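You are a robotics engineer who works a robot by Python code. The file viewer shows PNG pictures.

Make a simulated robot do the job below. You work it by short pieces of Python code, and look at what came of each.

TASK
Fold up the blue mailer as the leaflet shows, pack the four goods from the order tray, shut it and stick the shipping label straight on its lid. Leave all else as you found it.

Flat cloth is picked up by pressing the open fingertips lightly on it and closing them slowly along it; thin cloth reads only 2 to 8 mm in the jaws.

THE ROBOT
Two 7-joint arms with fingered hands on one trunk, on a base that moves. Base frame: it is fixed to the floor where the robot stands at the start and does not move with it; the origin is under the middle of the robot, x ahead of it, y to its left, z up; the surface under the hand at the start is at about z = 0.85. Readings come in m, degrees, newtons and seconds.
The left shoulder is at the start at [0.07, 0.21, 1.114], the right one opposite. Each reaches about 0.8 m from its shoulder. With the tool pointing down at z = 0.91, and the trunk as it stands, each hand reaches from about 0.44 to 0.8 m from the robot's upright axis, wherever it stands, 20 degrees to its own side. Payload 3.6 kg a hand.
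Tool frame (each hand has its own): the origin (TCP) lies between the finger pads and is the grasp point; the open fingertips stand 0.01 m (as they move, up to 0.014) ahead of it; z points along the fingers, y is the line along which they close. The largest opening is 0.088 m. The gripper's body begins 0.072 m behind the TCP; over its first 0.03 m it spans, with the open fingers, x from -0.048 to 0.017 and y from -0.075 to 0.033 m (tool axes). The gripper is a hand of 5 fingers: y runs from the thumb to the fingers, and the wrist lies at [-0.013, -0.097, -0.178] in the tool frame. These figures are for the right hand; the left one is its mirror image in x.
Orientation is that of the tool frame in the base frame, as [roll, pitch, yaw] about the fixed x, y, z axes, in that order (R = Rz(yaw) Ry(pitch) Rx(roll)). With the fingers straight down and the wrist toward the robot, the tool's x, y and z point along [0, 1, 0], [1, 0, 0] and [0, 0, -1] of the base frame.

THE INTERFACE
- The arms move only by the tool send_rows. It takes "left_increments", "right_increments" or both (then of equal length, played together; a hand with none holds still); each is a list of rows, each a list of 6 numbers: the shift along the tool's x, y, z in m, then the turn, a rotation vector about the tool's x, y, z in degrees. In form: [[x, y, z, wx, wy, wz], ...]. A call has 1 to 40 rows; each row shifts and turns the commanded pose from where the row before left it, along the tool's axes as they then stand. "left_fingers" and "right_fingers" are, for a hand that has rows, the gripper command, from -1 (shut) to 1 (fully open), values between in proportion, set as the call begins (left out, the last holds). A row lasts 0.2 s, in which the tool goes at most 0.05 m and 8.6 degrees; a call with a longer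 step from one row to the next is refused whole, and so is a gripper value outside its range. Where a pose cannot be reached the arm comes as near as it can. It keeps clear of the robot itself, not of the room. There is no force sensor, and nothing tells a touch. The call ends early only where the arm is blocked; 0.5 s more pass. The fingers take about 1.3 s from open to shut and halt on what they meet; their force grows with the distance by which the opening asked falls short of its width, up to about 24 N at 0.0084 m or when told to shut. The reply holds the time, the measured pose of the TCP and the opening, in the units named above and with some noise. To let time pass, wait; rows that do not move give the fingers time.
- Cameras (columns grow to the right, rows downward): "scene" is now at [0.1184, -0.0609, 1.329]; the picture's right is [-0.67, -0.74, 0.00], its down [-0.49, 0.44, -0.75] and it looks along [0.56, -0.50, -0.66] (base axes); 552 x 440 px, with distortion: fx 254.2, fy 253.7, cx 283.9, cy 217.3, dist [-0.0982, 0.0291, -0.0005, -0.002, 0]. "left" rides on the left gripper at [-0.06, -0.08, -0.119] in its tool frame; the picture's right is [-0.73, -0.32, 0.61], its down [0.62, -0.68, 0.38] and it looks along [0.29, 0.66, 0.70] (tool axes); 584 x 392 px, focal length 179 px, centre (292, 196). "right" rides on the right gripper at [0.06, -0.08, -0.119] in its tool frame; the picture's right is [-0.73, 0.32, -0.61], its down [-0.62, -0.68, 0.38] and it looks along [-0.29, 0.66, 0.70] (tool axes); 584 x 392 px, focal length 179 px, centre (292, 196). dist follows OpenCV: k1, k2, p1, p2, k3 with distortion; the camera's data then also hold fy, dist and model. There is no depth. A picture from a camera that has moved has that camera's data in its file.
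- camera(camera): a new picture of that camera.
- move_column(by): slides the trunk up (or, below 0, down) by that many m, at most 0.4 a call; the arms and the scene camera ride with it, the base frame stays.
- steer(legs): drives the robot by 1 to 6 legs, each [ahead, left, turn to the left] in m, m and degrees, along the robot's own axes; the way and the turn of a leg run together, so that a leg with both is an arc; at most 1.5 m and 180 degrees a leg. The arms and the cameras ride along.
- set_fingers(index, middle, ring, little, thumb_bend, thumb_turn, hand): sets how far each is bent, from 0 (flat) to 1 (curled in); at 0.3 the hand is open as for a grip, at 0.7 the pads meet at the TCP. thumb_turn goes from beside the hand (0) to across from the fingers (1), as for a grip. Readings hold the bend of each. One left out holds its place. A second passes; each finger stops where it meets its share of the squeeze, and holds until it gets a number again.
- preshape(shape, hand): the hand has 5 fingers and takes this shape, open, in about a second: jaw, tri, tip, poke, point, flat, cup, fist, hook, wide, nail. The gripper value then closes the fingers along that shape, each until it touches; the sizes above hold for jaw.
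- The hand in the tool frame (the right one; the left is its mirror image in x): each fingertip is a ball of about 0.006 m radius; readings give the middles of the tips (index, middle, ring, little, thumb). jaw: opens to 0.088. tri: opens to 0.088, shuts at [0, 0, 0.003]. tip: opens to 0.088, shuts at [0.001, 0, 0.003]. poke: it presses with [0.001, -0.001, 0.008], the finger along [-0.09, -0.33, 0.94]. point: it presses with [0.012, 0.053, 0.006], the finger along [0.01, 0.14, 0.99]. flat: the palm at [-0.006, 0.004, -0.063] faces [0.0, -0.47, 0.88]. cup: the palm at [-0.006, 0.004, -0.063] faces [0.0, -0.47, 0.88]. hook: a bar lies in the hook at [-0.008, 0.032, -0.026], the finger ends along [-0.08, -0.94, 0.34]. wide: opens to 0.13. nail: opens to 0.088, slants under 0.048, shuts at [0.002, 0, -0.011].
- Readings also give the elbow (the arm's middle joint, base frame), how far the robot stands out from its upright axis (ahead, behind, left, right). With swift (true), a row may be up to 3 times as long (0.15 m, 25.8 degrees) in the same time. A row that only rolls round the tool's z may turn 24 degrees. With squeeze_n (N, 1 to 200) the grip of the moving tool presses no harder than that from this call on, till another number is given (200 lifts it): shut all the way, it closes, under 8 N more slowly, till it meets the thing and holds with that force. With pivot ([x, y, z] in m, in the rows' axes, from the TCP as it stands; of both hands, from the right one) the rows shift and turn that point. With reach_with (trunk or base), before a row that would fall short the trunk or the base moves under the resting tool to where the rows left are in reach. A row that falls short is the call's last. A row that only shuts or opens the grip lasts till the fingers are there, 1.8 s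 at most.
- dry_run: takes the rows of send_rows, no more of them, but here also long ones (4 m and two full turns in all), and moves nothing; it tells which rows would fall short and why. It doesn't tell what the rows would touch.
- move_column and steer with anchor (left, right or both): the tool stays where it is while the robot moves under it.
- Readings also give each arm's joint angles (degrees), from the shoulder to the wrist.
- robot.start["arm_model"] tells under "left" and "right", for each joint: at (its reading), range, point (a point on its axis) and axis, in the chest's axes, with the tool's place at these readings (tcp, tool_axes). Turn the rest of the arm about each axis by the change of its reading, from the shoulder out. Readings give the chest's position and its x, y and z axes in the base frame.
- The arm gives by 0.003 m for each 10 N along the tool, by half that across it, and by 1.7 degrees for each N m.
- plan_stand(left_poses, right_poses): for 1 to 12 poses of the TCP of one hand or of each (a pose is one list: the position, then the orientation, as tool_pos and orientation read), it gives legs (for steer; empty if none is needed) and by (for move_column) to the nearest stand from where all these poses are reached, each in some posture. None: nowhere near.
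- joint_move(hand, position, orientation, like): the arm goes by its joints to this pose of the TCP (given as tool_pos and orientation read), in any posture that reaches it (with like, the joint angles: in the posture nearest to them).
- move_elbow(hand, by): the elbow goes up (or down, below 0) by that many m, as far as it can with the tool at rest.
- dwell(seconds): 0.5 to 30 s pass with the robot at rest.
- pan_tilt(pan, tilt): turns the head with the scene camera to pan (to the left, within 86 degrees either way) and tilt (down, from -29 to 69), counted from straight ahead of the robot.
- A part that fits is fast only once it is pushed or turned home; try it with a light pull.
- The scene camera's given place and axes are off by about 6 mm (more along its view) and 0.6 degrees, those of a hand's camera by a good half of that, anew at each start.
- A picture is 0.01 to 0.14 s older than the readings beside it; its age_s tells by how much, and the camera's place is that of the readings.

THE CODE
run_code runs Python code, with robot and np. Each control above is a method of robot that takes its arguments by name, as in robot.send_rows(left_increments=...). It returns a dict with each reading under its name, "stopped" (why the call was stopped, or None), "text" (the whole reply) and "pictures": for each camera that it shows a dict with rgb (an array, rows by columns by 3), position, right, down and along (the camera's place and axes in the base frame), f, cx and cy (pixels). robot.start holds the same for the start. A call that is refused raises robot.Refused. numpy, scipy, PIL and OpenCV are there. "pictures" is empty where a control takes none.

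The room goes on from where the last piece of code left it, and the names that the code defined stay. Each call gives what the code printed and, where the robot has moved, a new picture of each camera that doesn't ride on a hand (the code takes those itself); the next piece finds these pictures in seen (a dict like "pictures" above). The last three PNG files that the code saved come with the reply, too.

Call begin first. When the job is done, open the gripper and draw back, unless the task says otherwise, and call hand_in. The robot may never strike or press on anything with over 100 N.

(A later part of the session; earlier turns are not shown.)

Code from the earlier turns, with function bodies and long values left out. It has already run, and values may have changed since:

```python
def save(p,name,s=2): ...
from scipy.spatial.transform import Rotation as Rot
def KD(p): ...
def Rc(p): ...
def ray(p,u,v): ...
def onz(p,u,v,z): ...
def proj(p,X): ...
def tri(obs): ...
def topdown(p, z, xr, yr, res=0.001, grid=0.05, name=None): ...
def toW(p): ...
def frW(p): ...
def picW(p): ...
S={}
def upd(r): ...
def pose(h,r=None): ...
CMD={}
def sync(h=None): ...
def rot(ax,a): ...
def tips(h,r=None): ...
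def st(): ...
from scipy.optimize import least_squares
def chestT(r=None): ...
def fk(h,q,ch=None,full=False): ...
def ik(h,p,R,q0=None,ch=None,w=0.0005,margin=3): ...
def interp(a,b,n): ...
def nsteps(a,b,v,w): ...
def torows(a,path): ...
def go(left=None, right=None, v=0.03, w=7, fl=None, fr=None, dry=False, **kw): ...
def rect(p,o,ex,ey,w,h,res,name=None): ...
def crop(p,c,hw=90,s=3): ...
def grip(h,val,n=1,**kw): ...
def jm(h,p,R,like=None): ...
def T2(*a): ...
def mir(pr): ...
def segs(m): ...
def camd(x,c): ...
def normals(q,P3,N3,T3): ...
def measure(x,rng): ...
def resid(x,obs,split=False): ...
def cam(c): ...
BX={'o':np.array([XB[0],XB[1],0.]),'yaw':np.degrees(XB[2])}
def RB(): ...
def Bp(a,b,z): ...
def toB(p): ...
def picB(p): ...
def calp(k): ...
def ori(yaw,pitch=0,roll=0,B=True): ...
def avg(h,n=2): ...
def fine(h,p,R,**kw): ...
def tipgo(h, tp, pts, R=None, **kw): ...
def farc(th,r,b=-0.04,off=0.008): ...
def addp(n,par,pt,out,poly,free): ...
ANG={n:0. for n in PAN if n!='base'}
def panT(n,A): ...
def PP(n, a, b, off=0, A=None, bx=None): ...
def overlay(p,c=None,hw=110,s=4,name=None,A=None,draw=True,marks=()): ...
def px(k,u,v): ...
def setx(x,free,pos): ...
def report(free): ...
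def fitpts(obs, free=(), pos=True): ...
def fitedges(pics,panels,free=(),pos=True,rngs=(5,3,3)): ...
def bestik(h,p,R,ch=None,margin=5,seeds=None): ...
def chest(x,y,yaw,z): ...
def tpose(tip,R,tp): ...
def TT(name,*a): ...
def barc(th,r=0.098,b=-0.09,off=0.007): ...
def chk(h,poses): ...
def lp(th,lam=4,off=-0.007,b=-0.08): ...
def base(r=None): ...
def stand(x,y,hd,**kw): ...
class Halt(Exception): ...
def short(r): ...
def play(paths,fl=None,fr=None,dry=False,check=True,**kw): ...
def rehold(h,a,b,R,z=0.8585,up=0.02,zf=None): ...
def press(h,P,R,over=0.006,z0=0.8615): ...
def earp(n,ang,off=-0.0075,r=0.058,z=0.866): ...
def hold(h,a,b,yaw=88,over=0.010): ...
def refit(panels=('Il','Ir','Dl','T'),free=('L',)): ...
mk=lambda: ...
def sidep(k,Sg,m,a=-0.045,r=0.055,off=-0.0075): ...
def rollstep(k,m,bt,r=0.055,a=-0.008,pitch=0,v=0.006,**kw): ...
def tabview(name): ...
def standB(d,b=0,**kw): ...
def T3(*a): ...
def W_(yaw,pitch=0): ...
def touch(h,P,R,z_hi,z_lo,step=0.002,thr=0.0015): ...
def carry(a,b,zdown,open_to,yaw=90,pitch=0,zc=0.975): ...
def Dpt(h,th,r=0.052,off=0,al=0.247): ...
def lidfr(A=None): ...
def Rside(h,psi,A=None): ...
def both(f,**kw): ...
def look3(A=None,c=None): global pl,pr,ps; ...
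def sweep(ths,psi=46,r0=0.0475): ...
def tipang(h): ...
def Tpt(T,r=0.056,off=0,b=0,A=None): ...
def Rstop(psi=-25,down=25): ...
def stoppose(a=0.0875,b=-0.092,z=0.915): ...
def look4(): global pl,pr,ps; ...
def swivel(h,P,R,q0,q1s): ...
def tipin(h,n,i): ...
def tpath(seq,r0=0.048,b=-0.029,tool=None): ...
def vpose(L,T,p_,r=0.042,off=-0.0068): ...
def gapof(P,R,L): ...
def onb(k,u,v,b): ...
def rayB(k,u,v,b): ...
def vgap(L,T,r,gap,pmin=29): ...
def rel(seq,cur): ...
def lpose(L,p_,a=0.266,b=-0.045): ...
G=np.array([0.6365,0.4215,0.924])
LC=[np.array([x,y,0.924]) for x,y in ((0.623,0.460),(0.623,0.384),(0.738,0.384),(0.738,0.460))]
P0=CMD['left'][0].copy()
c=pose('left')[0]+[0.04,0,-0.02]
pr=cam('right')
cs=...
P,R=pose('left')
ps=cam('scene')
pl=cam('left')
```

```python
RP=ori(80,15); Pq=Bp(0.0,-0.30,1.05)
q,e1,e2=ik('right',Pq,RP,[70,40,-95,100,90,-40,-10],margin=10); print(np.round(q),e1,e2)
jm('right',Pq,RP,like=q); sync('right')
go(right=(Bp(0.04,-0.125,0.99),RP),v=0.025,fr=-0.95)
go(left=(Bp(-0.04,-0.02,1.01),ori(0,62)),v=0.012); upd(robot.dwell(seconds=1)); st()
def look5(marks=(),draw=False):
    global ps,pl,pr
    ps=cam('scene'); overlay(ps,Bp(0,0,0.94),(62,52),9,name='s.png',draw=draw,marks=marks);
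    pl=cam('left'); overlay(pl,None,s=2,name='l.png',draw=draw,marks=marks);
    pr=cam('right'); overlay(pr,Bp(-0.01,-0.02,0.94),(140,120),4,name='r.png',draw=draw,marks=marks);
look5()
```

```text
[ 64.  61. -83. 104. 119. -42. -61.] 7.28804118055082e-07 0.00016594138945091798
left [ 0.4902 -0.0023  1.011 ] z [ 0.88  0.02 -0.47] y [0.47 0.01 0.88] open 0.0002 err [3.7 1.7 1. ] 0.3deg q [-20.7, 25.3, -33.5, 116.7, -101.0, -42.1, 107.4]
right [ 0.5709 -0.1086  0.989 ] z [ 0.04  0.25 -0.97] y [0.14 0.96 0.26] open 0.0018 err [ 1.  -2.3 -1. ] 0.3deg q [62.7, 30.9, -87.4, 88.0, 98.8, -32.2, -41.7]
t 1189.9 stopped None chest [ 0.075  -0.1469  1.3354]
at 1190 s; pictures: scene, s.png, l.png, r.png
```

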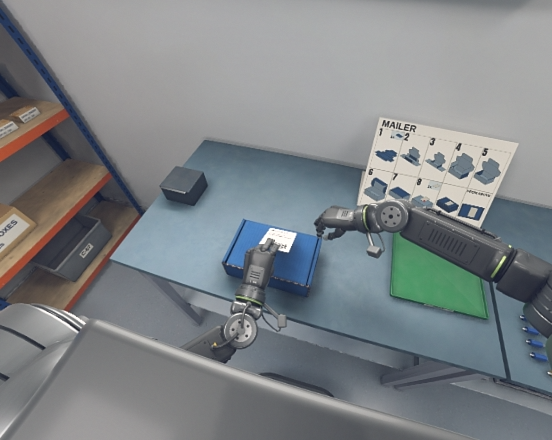

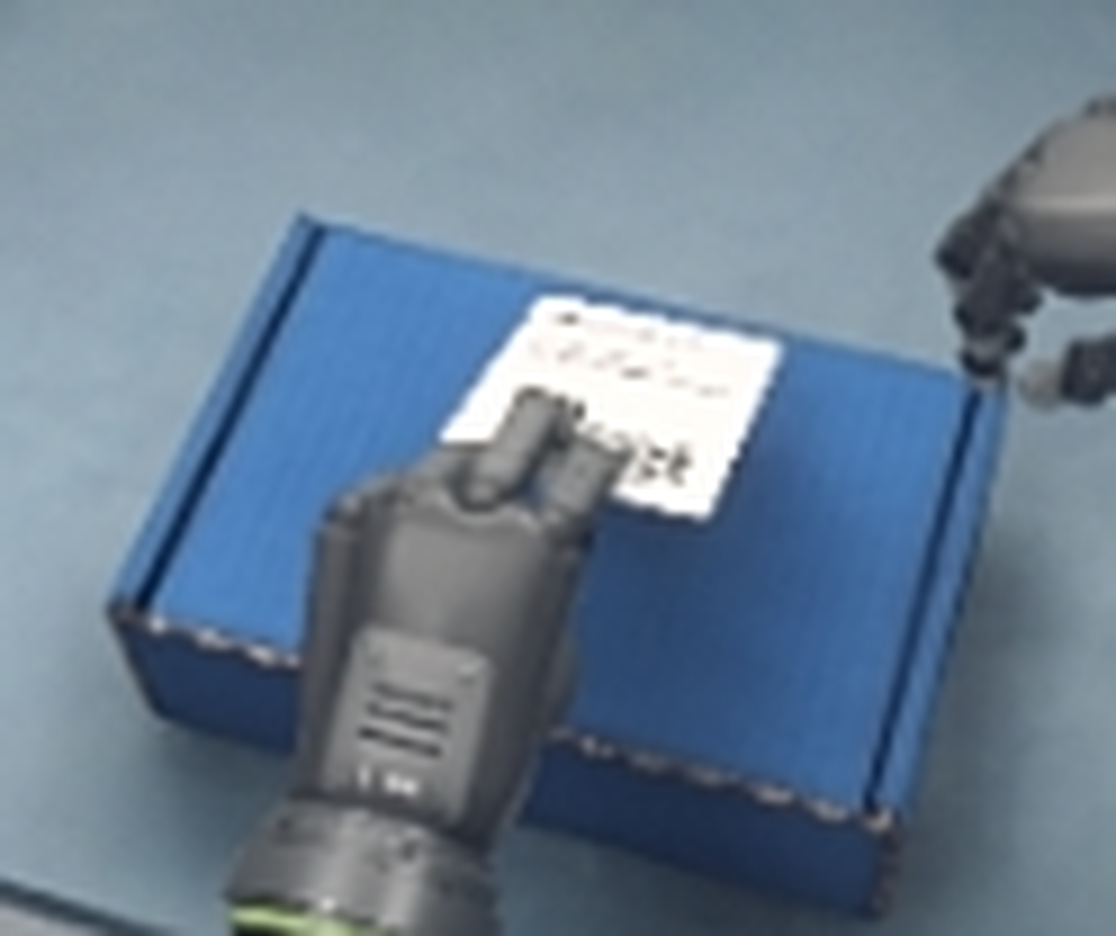

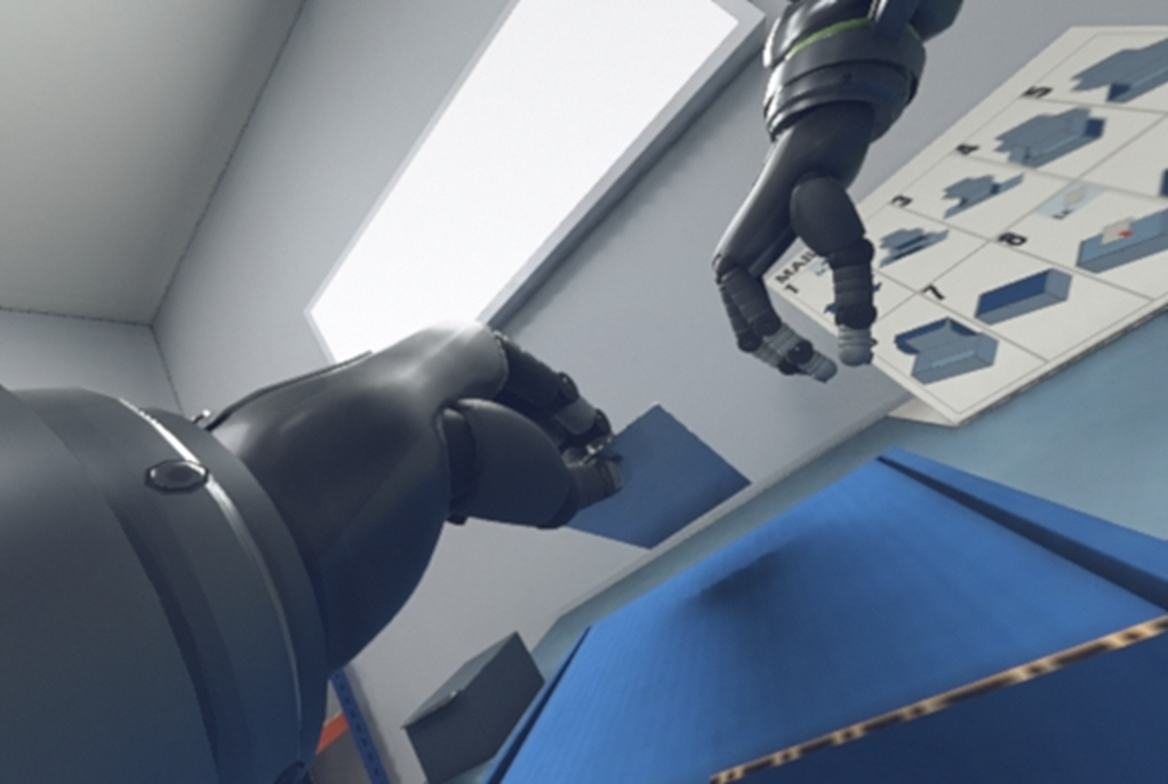

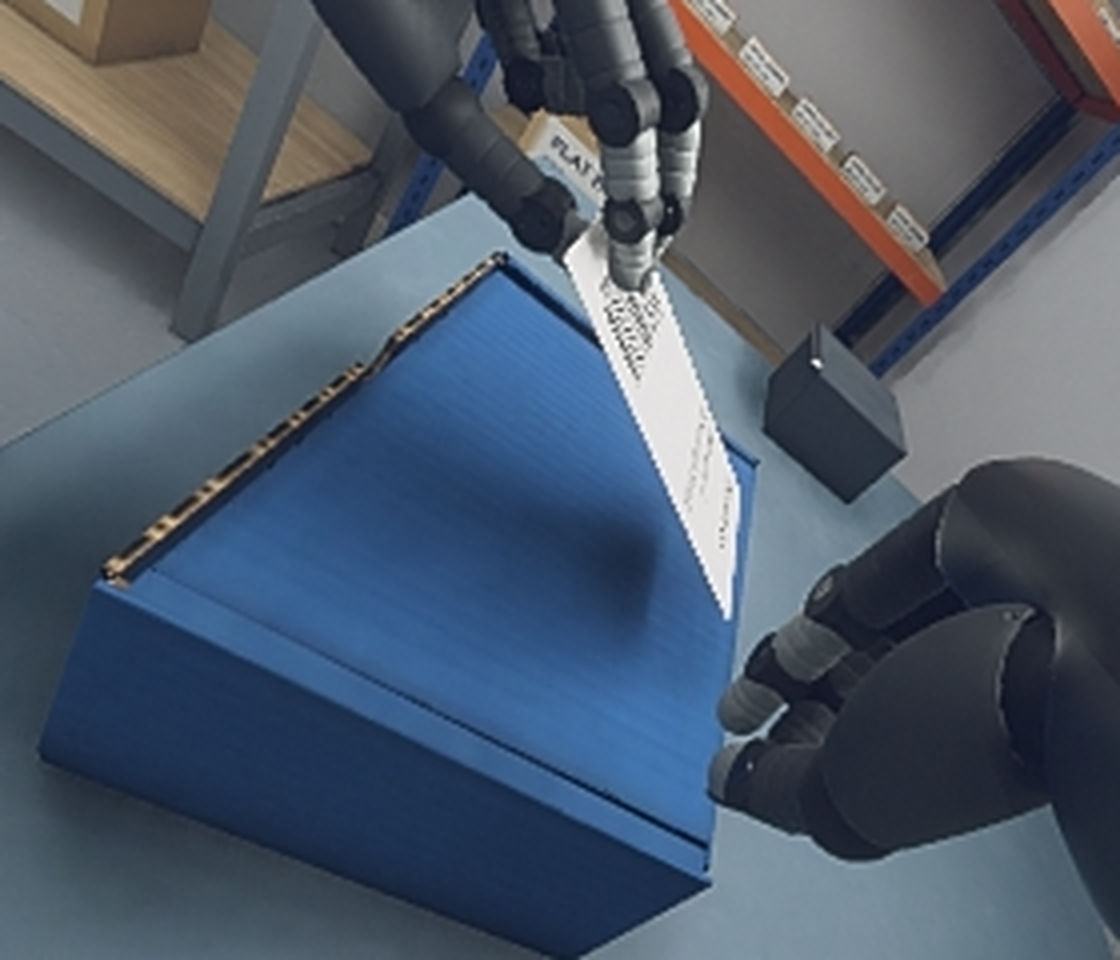

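```python
K={'fl':TT('box fl',('s',107,606),('r',503,251)),'fr':TT('box fr',('s',903,828),('r',97,583)),'bl':TT('box bl',('s',302,212),('r',759,461)),'br':TT('box br',('s',1005,376),('r',714,884),('l',892,446))}
kk=np.array([K[k] for k in ('fl','fr','bl','br')]); print('centre',kk.mean(0),'yaw from front/back',np.degrees(np.arctan2(-(kk[0]-kk[1])[0],(kk[0]-kk[1])[1])),np.degrees(np.arctan2(-(kk[2]-kk[3])[0],(kk[2]-kk[3])[1])),'sides',np.degrees(np.arctan2(*(kk[2]-kk[0])[1::-1])),np.degrees(np.arctan2(*(kk[3]-kk[1])[1::-1])))
fitpts([('s',107,606,'Sl',-0.079,0.199),('r',503,251,'Sl',-0.079,0.199),('s',903,828,'Sr',-0.079,-0.199),('r',97,583,'Sr',-0.079,-0.199),('s',302,212,'Sl',0.079,0.199),('r',759,461,'Sl',0.079,0.199),('r',714,884,'Sr',0.079,-0.199),('l',892,446,'Sr',0.079,-0.199),('r',39,753,'base',-0.079,-0.121),('s',883,915,'base',-0.079,-0.121),('s',160,720,'base',-0.079,0.121)])
LO={'fr':[('s',708,519),('r',563,259),('l',657,403)],'br':[('s',783,344),('r',727,620),('l',751,483)],'bl':[('s',540,296),('r',740,487),('l',649,548)]}
cs={k:TT(k,*v) for k,v in LO.items()}
LM={'fr':(-0.0575,-0.038),'br':(0.0575,-0.038),'bl':(0.0575,0.038),'fl':(-0.0575,0.038)}
def fitlabel(LO):
    def f(x):
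        Rl=Rot.from_rotvec(x[3:]).as_matrix()
        return np.concatenate([proj(px(*o)[0],x[:3]+Rl@np.r_[LM[k],0])-px(*o)[1:] for k,v in LO.items() for o in v])
    s=least_squares(f,np.r_[Bp(0,-0.02,0.98),0,0.45,0]); Rl=Rot.from_rotvec(s.x[3:]).as_matrix()
    print('label centre B',toB(s.x[:3]),'yaw,pitch,roll in B',np.round(Rot.from_matrix(RB().T@Rl).as_euler('ZYX',degrees=True),2),np.round(s.fun,1)); return s.x[:3],Rl
Lc,Lr=fitlabel(LO)
P,R=pose('left'); print(R.T@(Lc-P), np.round(R.T@Lr,3))
```

```text
box fl [0.4492 0.1375 0.9272] B [-0.0725  0.1227  0.9272] [[0.0, 0.3], [0.4, 0.0]]
box fr [ 0.4508 -0.1065  0.9281] B [-0.0791 -0.1212  0.9281] [[-0.1, -0.2], [-0.9, 0.1]]
box bl [0.6041 0.1381 0.9281] B [0.0823 0.1181 0.9281] [[-0.0, 0.2], [0.3, 0.0]]
box br [ 0.6075 -0.1039  0.9281] B [ 0.0776 -0.1238  0.9281] [[0.4, 0.1], [0.5, -0.8], [-0.1, 0.7]]
centre [0.5279 0.0163 0.9279] yaw from front/back 0.3656952524274346 0.8033637989730299 sides 0.22155222904552935 0.9696649021550758
box [0.5286 0.015 ] 0.53 {}
[ 0.8  0.4  0.1 -0.9 -0.4 -0.5  0.2 -1.7  0.9 -0.5  1.5  0.8  2.2 -0.6 -1.3 -0.8 -1.6  1.3  0.   1.   0.1  0.2]
fr [ 0.4828 -0.0394  1.0148] B [-0.0463 -0.0541  1.0148] [[-0.1, -0.0], [-0.1, -0.2], [0.5, -0.1]]
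br [ 0.5801 -0.0351  0.9564] B [ 0.051  -0.0506  0.9564] [[-0.2, 0.1], [0.6, -0.3], [0.8, 0.0]]
bl [0.5755 0.0407 0.9576] B [0.0472 0.0253 0.9576] [[0.3, 0.1], [0.2, 0.1], [-0.7, 0.4]]
label centre B [ 0.0012 -0.014   0.9859] yaw,pitch,roll in B [ 2.48 30.92  0.73] [-0.1  0.  -0.4 -0.6  0.2 -0.3 -0.4 -0.1  0.9 -0.1  0.5  0.6  0.3 -0.3  0.8  0.9 -0.5  0.8]
[ 0.0023 -0.0036  0.0469] [[ 0.022  1.    -0.002]
 [-0.053  0.003  0.999]
 [ 0.998 -0.022  0.053]]
at 1190 s; pictures: none, as the robot has not moved
```

```python
BX['o']=np.array([0.5283,0.0156,0]); BX['yaw']=0.55
P,R=pose('left'); Rb=RB().T@R
for nm,u,v in (('IP low',540,256),('link low',470,200),('link low2',415,145),('base',340,45)):
    X=rayB('r',u,v,toB(P)[1]); print(nm,np.round(X-toB(P),4),np.round(Rb.T@(X-toB(P)),4))
LT=(R.T@(Lc-P),R.T@Lr)   # label in tool frame
def hand_for(slope,edge):
    Rl=RB()@rot('y',slope); Rh=Rl@LT[1].T; c=edge-Rl@[0.0575,0,0]
    return c-Rh@LT[0],Rh
Ph,Rh=hand_for(27,Bp(0.058,-0.020,0.9345)); print(toB(Ph),np.round(RB().T@Rh,3))
CMD['left']=avg('left',1)
go(left=(Ph+[0,0,0.008],Rh),v=0.008,w=2); CMD['left']=avg('left',2); go(left=(Ph,Rh),v=0.003); upd(robot.dwell(seconds=0.5)); st()
TG=[Bp(a,-0.02+b,0.927) for a,b in LM.values()]
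look5(marks=TG)
```

```text
IP low [-0.0149  0.     -0.0149] [ 0.0003 -0.0202 -0.0062]
link low [-0.0354  0.     -0.0156] [ 0.0007 -0.0303 -0.024 ]
link low2 [-0.0513  0.     -0.0138] [ 0.001  -0.0362 -0.0389]
base [-0.0728 -0.     -0.0069] [ 0.0013 -0.0401 -0.0611]
[-0.0347 -0.0213  0.983 ] [[ 0.019  0.406  0.914]
 [ 1.     0.003 -0.022]
 [-0.011  0.914 -0.406]]
left [ 0.4944 -0.0084  0.9802] z [ 0.91 -0.02 -0.4 ] y [0.4  0.01 0.91] open 0.0002 err [ 0.6 -2.3 -2.8] 0.4deg q [-15.6, 26.9, -39.0, 106.0, -111.6, -48.5, 122.5]
right [ 0.5709 -0.1086  0.9889] z [ 0.04  0.25 -0.97] y [0.14 0.96 0.26] open 0.0018 err [ 1.  -2.3 -1.1] 0.3deg q [62.7, 30.9, -87.4, 88.0, 98.8, -32.2, -41.6]
t 1194.1 stopped None chest [ 0.0751 -0.1469  1.3354]
at 1194 s; pictures: scene, s.png, l.png, r.png
```

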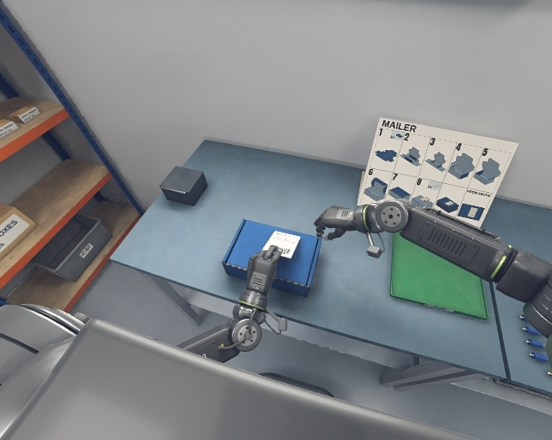

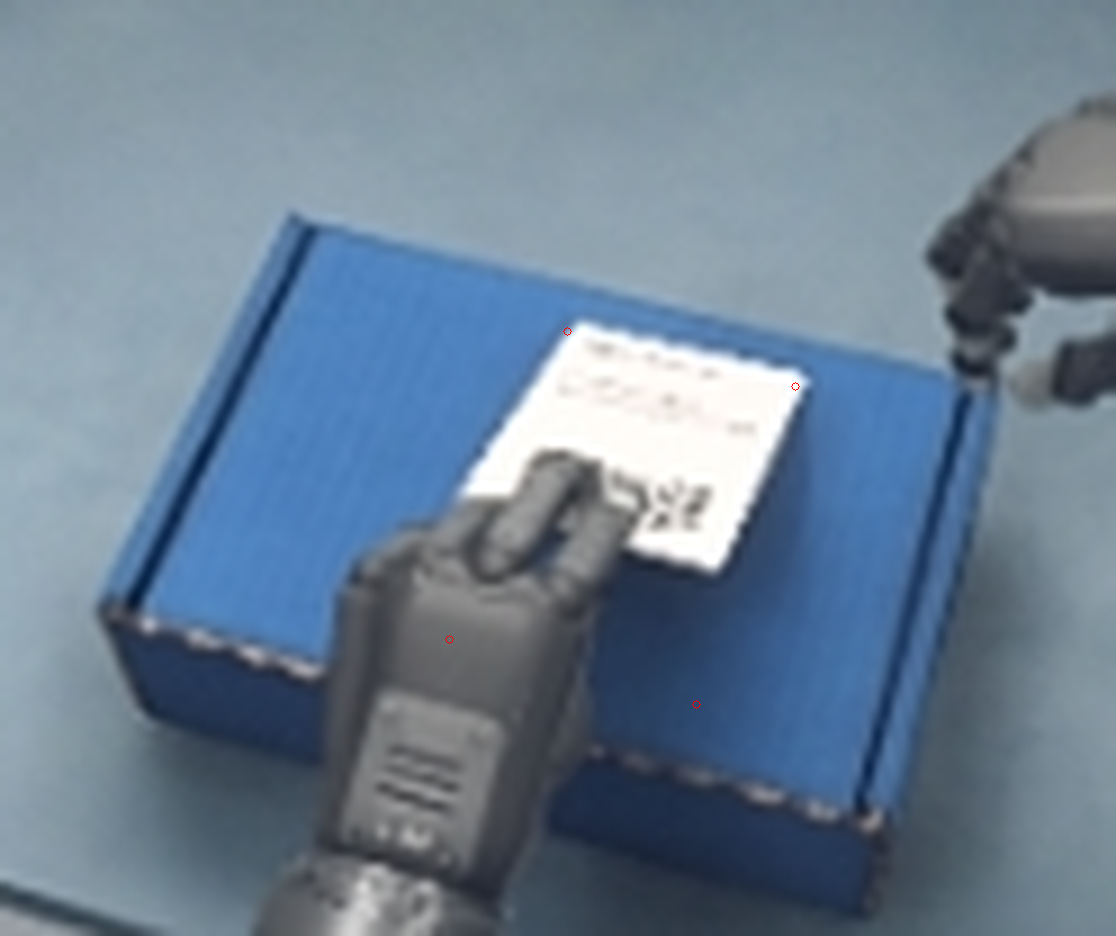

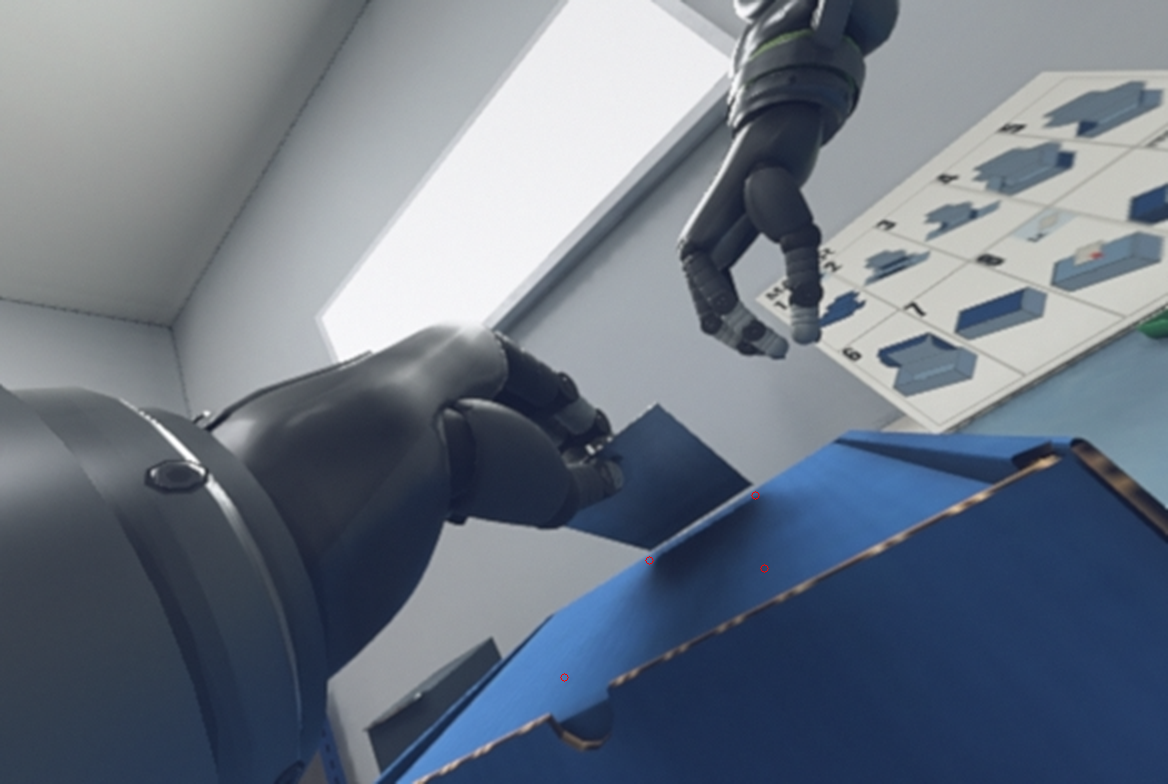

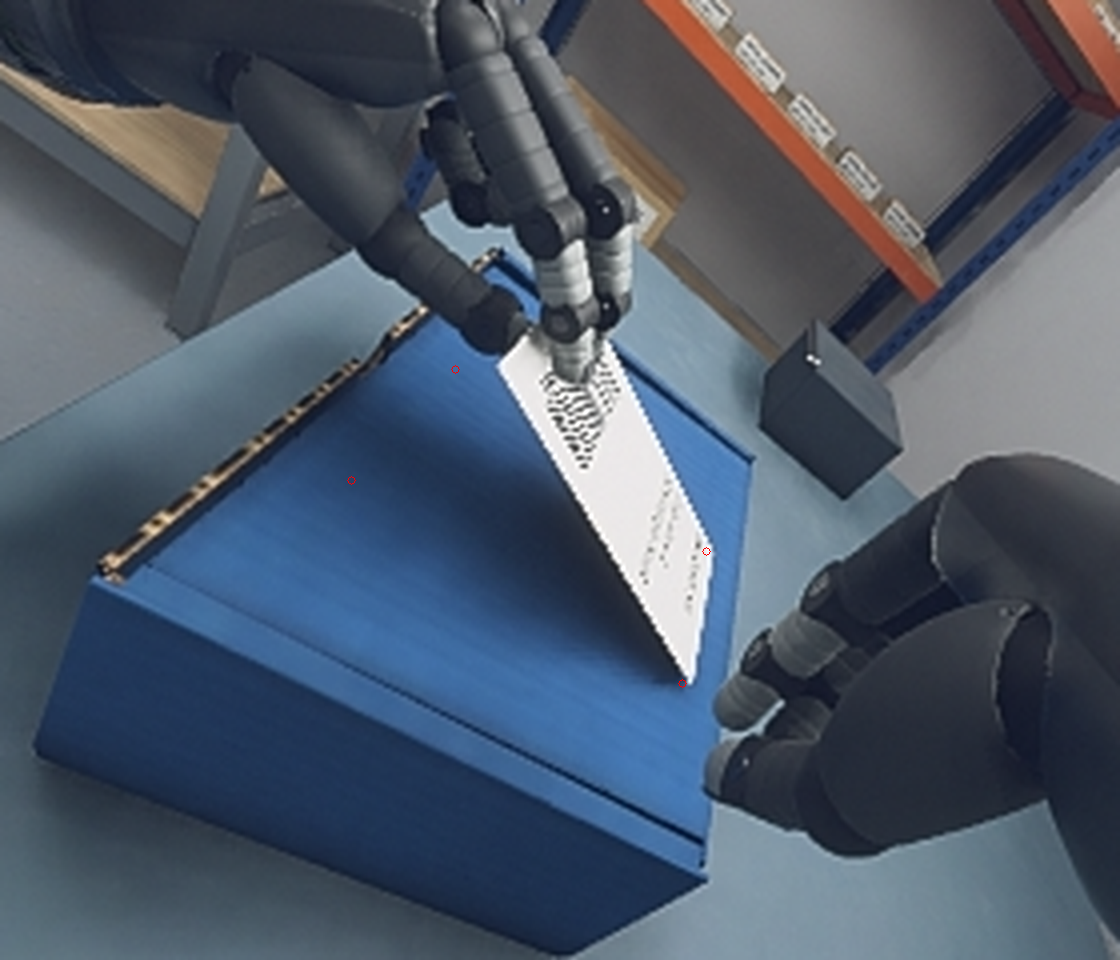

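```python
LO={'fr':[('s',718,575),('r',497,366),('l',657,403)],'br':[('s',811,379),('r',691,686),('l',752,485)],'bl':[('s',577,322),('r',714,551),('l',650,549)]}
cs={k:TT(k,*v) for k,v in LO.items()}
Lc,Lr=fitlabel(LO); print('far edge',toB(Lc+Lr@[0.0575,0.038,0]),toB(Lc+Lr@[0.0575,-0.038,0]))
TT('box br',('r',709,880),('l',851,430)); TT('box bl',('s',293,212),('r',755,458),('l',551,615)); TT('box fr',('s',894,828),('r',93,579),('l',1078,440))
```

```text
fr [ 0.4848 -0.0445  0.9843] B [-0.044  -0.0597  0.9843] [[-0.1, -0.3], [-0.8, 0.3], [-0.2, -0.3]]
br [ 0.587  -0.0455  0.9321] B [ 0.0581 -0.0616  0.9321] [[-0.4, -0.1], [0.1, -0.2], [1.2, -0.4]]
bl [0.5867 0.0306 0.9321] B [0.0585 0.0144 0.9321] [[0.2, 0.1], [0.2, 0.0], [-0.4, 0.3]]
label centre B [ 0.0078 -0.0223  0.9581] yaw,pitch,roll in B [-0.79 27.09 -0.25] [-0.1 -0.4 -0.6  0.3 -0.3 -0.3 -0.6 -0.2  0.4 -0.3  0.8 -0.1  0.1 -0.1  0.6  0.3 -0.4  0.6]
far edge [0.0594 0.015  0.9317] [ 0.0585 -0.061   0.932 ]
box br [ 0.6071 -0.1048  0.9272] B [ 0.0777 -0.1212  0.9272] [[-0.1, 0.1], [-0.2, 0.0]]
box bl [0.6049 0.1368 0.9276] B [0.0778 0.1205 0.9276] [[0.5, 0.2], [0.4, 0.5], [-1.5, 0.6]]
box fr [ 0.451  -0.1058  0.9275] B [-0.0784 -0.1207  0.9275] [[-0.4, -0.2], [0.0, 0.2], [4.2, -1.3]]
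at 1194 s; pictures: none, as the robot has not moved
```

```python
P,R=pose('left'); LT=(R.T@(Lc-P),R.T@Lr)
Ph,Rh=hand_for(27,Bp(0.058,-0.020,0.932)); CMD['left']=(P,R); go(left=(Ph,Rh),v=0.003); 
for i in range(2):
    P,R=avg('left',1); e=P-Ph; print(np.round(e*1000,1),np.round(Rot.from_matrix(R@Rh.T).as_rotvec(degrees=True),2))
    if np.abs(e[:2]).max()<0.0012: break
    CMD['left']=(P,R); go(left=(Ph,Rh),v=0.003)
E0=Bp(0.058,-0.020,0.9275); v0=RB().T@(Ph-Bp(0.058,-0.020,0.932)); rad=np.hypot(v0[0],v0[2]); print(v0,rad)
pts=[(E0+RB()@v0,None)]
for hgt in (0.042,0.036,0.030,0.0245): pts.append((E0+RB()@np.array([-np.sqrt(rad**2-hgt**2)+0.0003,v0[1],hgt]),None))
go(left=pts,v=0.002); upd(robot.dwell(seconds=0.5)); st()
look5(marks=TG)
```

```text
[-2.1  0.2 -0.3] [ 0.27  0.09 -0.18]
[1.7 1.  1.7] [-0.03 -0.11  0.23]
[-0.0932 -0.0019  0.0482] 0.10490119413590733
left [ 0.4852 -0.0082  0.9515] z [ 0.92 -0.01 -0.4 ] y [0.4  0.01 0.92] open 0.0002 err [ 0.3 -1.5 -0.5] 0.3deg q [-14.7, 26.2, -41.7, 99.5, -115.2, -53.1, 127.3]
right [ 0.5709 -0.1086  0.989 ] z [ 0.04  0.25 -0.97] y [0.14 0.96 0.26] open 0.0018 err [ 1.  -2.3 -1. ] 0.3deg q [62.7, 30.9, -87.4, 88.0, 98.8, -32.2, -41.7]
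t 1201.3 stopped None chest [ 0.075  -0.1469  1.3354]
at 1201 s; pictures: scene, s.png, l.png, r.png
```

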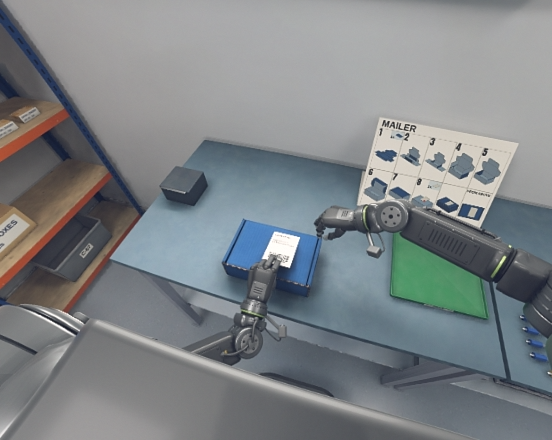

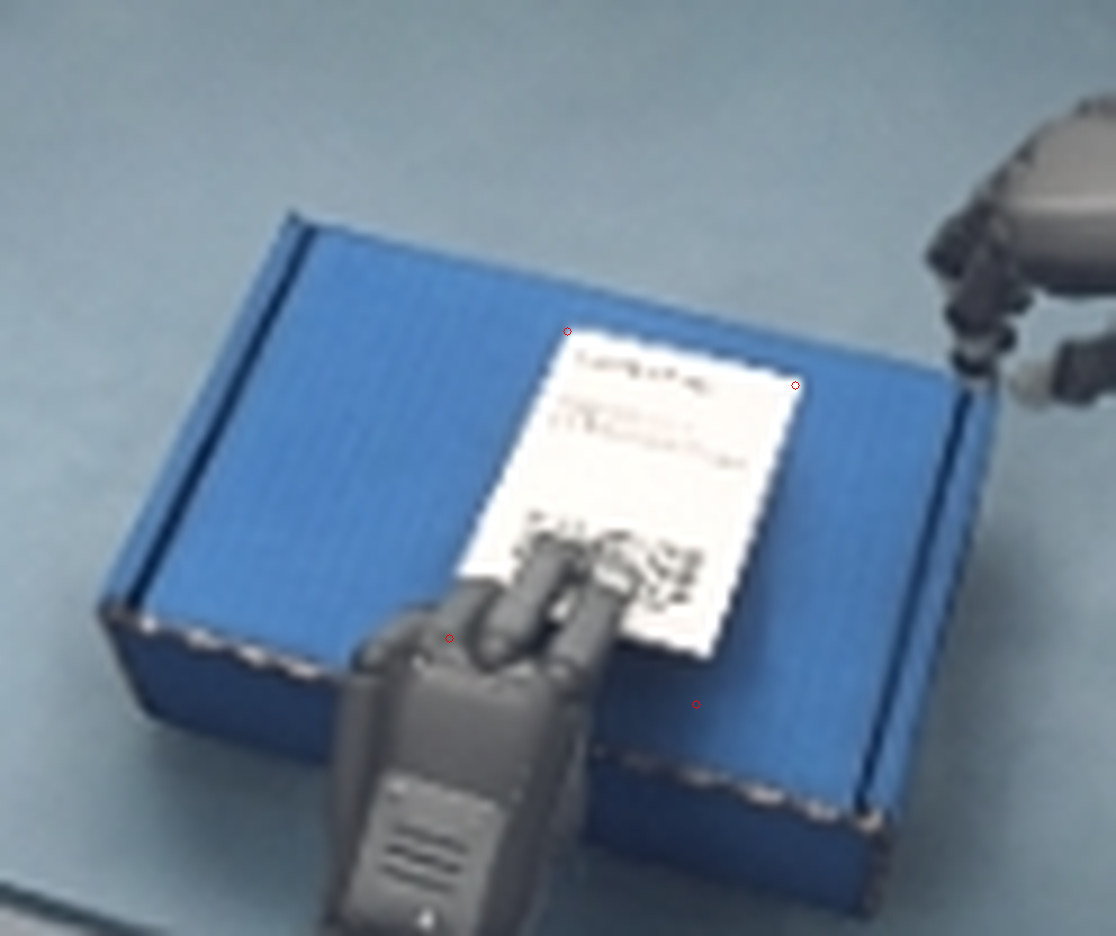

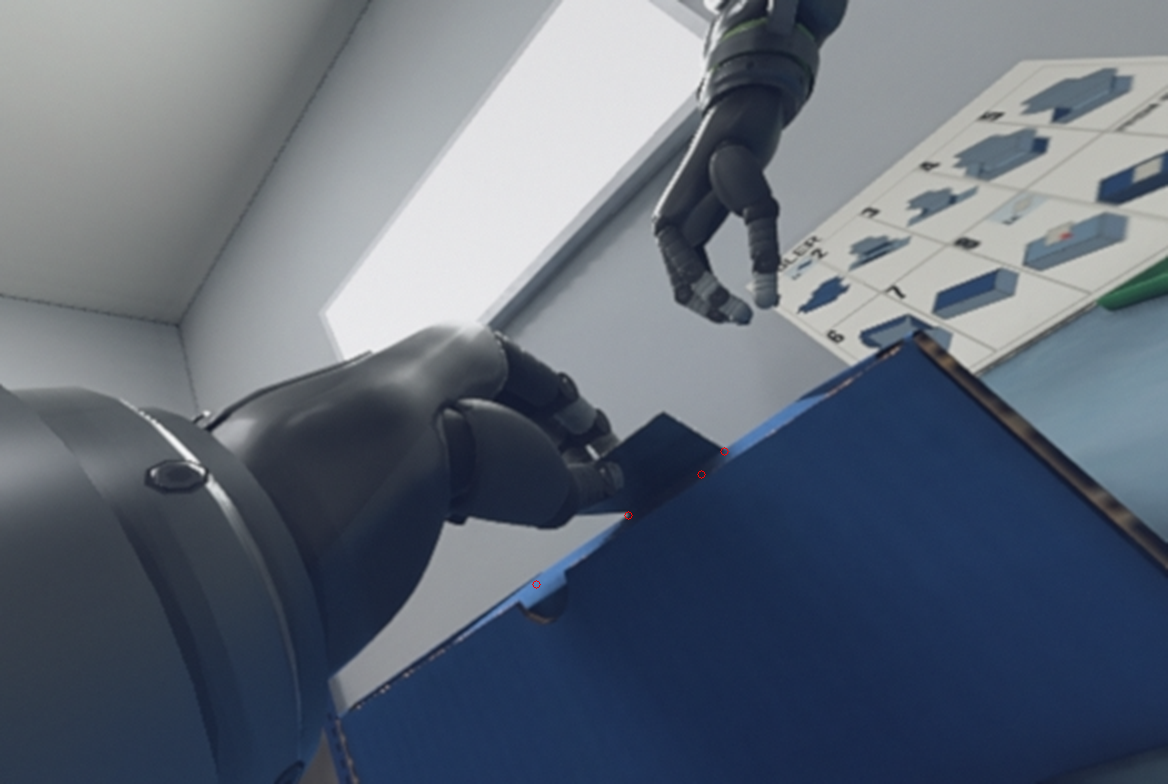

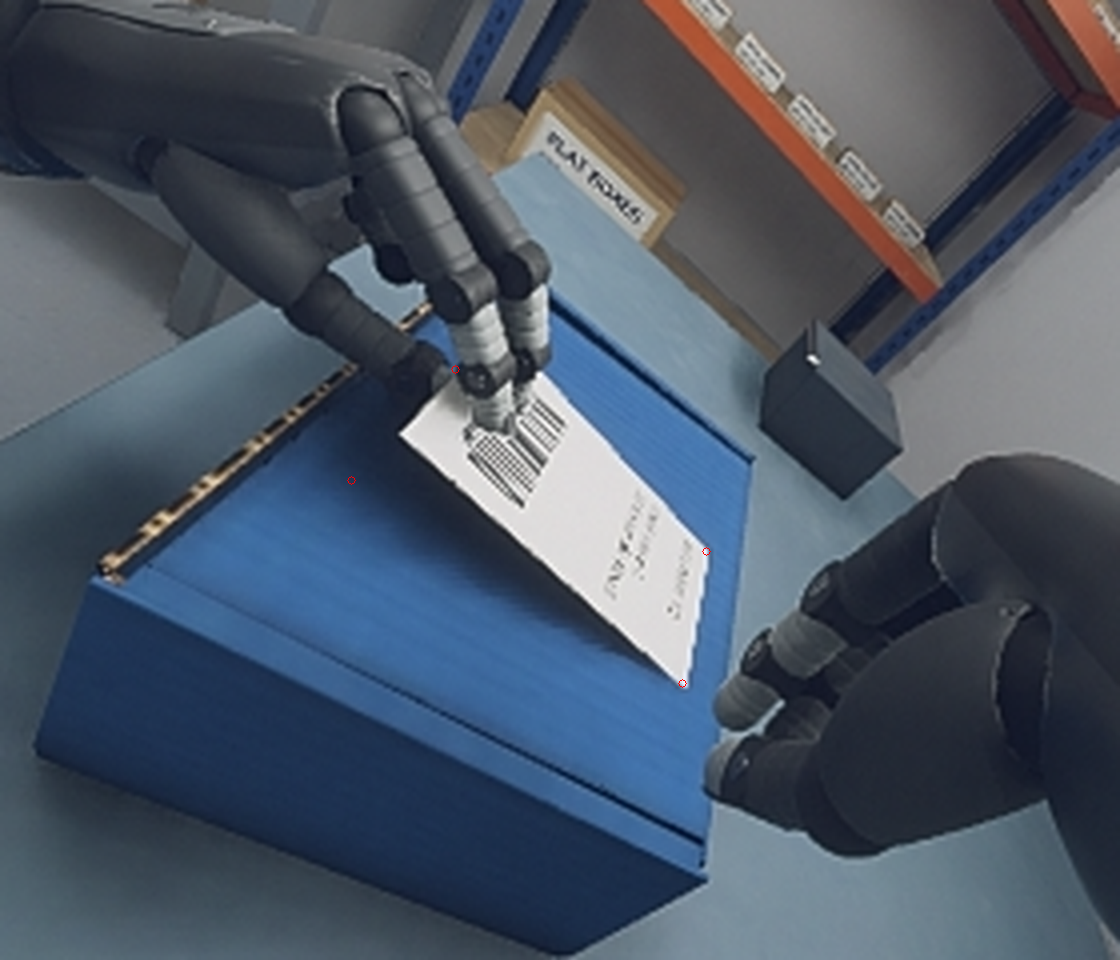

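```python
RP=ori(85,3); print(S['r']['right_fingertips'])
go(right=(Bp(0.041,-0.02,0.965),RP),v=0.015,w=4); CMD['right']=avg('right',1)
go(right=(Bp(0.041,-0.02,0.946),RP),v=0.006); CMD['right']=avg('right',1)
for z in (0.942,0.939,0.937,0.935,0.9335,0.932):
    go(right=(Bp(0.041,-0.02,z),RP),v=0.002); e=pose('right')[0]-CMD['right'][0]; print(z,np.round(e*1000,1),np.round(tips('right')[[0,1,4],2],4))
    if e[2]>0.0022: break
upd(robot.dwell(seconds=1))
look5(marks=TG)
```

```text
[[0.0053, 0.0069, 0.004], [-0.0089, 0.0067, 0.0028], [-0.0232, 0.0078, 0.0006], [-0.0357, 0.0085, -0.0107], [0.0004, -0.0079, 0.0018]]
0.942 [ 0.3 -2.5  2.5] [0.9422 0.9421 0.9423]
at 1208 s; pictures: scene, s.png, l.png, r.png
```

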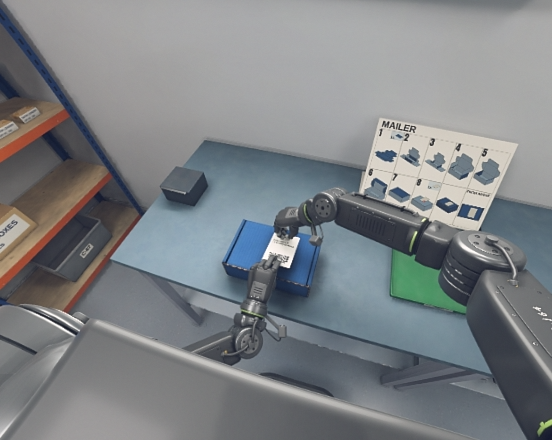

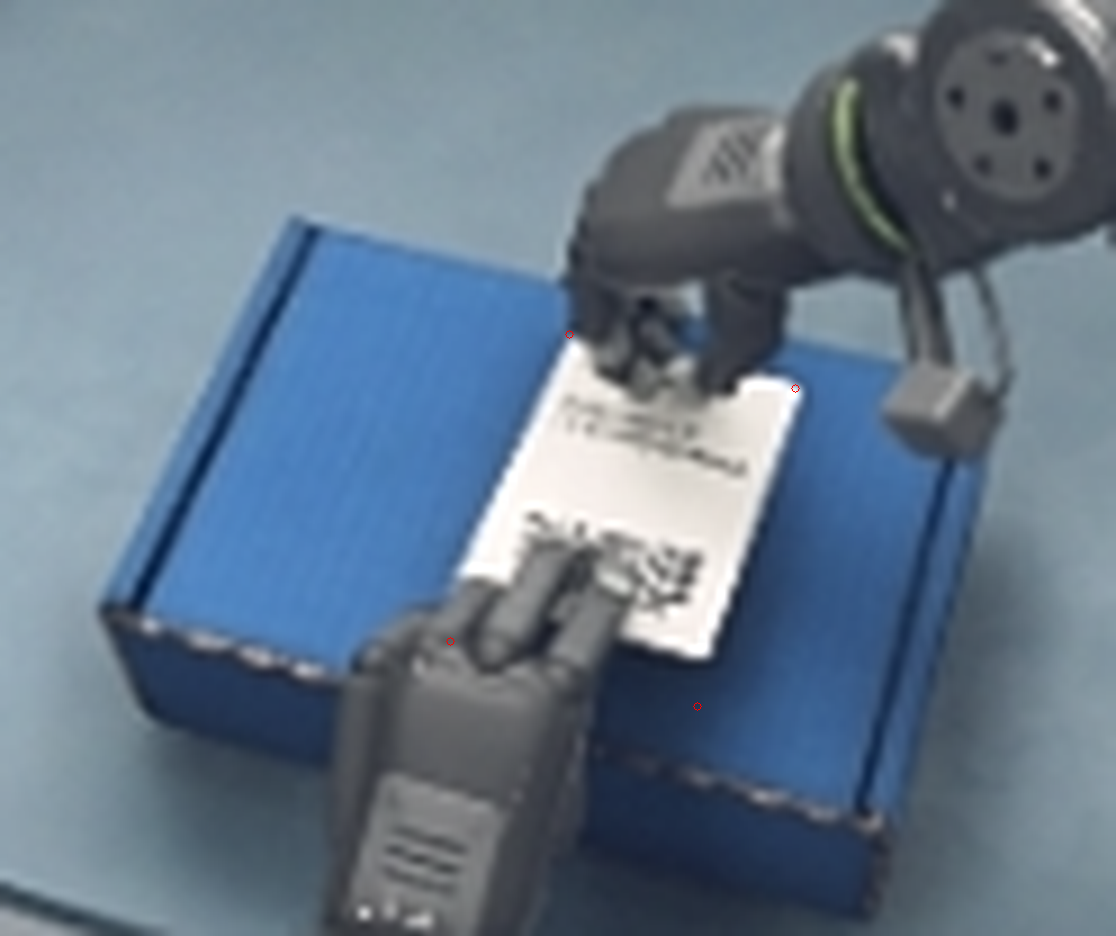

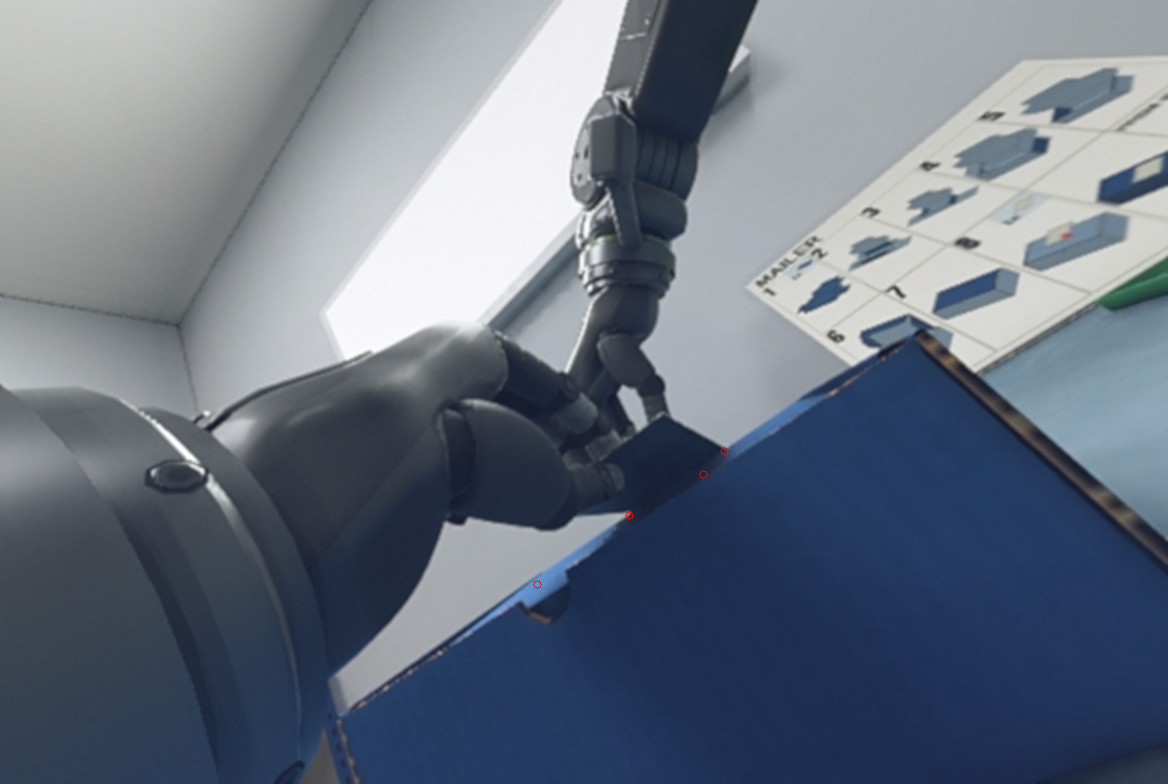

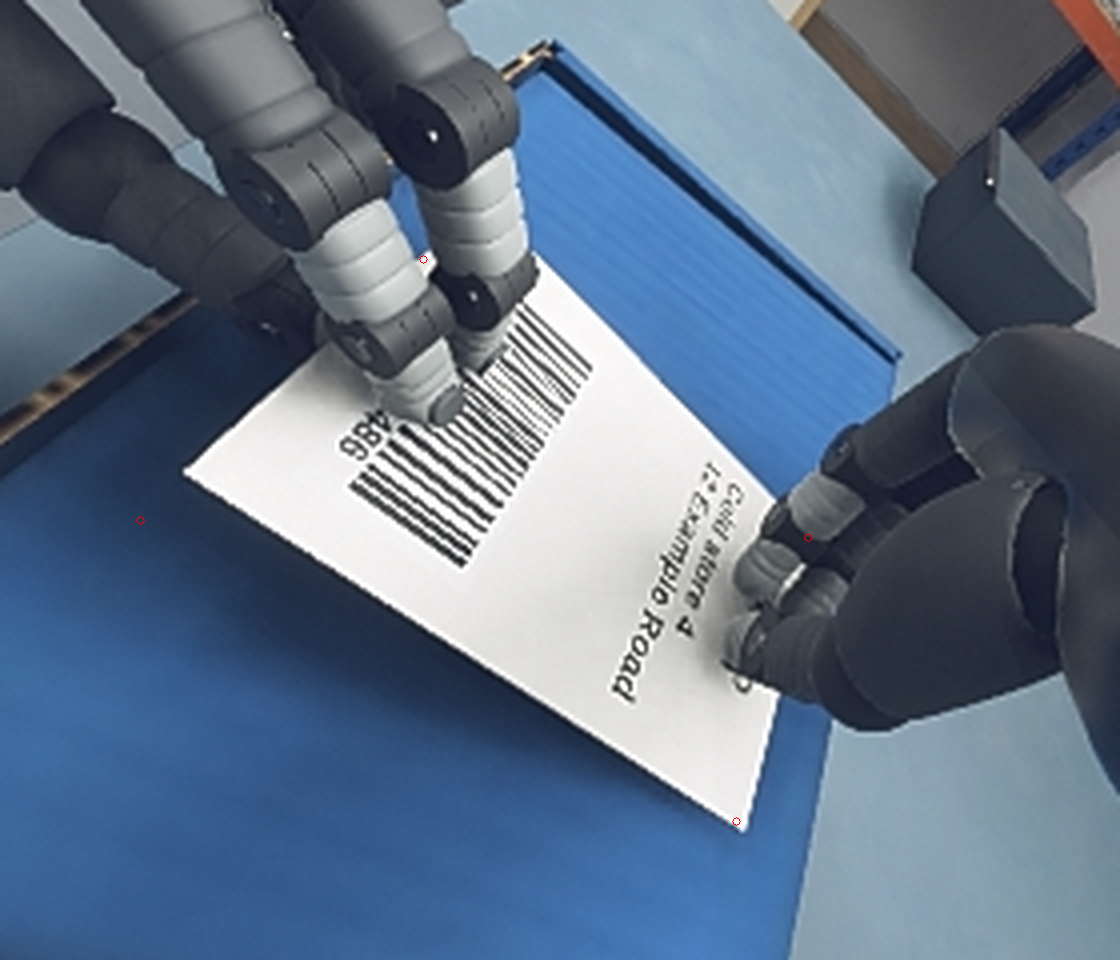

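```python
sync('right'); z=pose('right')[0][2]; Pq=Bp(0.042,-0.02,0)
for i in range(7):
    z-=0.002; go(right=(Pq+[0,0,z],RP),v=0.002); e=pose('right')[0]-CMD['right'][0]; print(round(z,4),np.round(e*1000,1),np.round(tips('right')[[0,1,4],2],4))
    if e[2]>0.002 and z<0.937: break
upd(robot.dwell(seconds=1))
look5(marks=TG)
```

```text
0.9425 [-1.5  1.5  2.9] [0.9431 0.9429 0.9419]
0.9405 [0.8 1.2 4.6] [0.9428 0.9426 0.9427]
0.9385 [1.5 2.2 4.8] [0.9414 0.9408 0.9405]
0.9365 [0.3 3.5 6.9] [0.9417 0.9421 0.9419]
at 1213 s; pictures: scene, s.png, l.png, r.png
```

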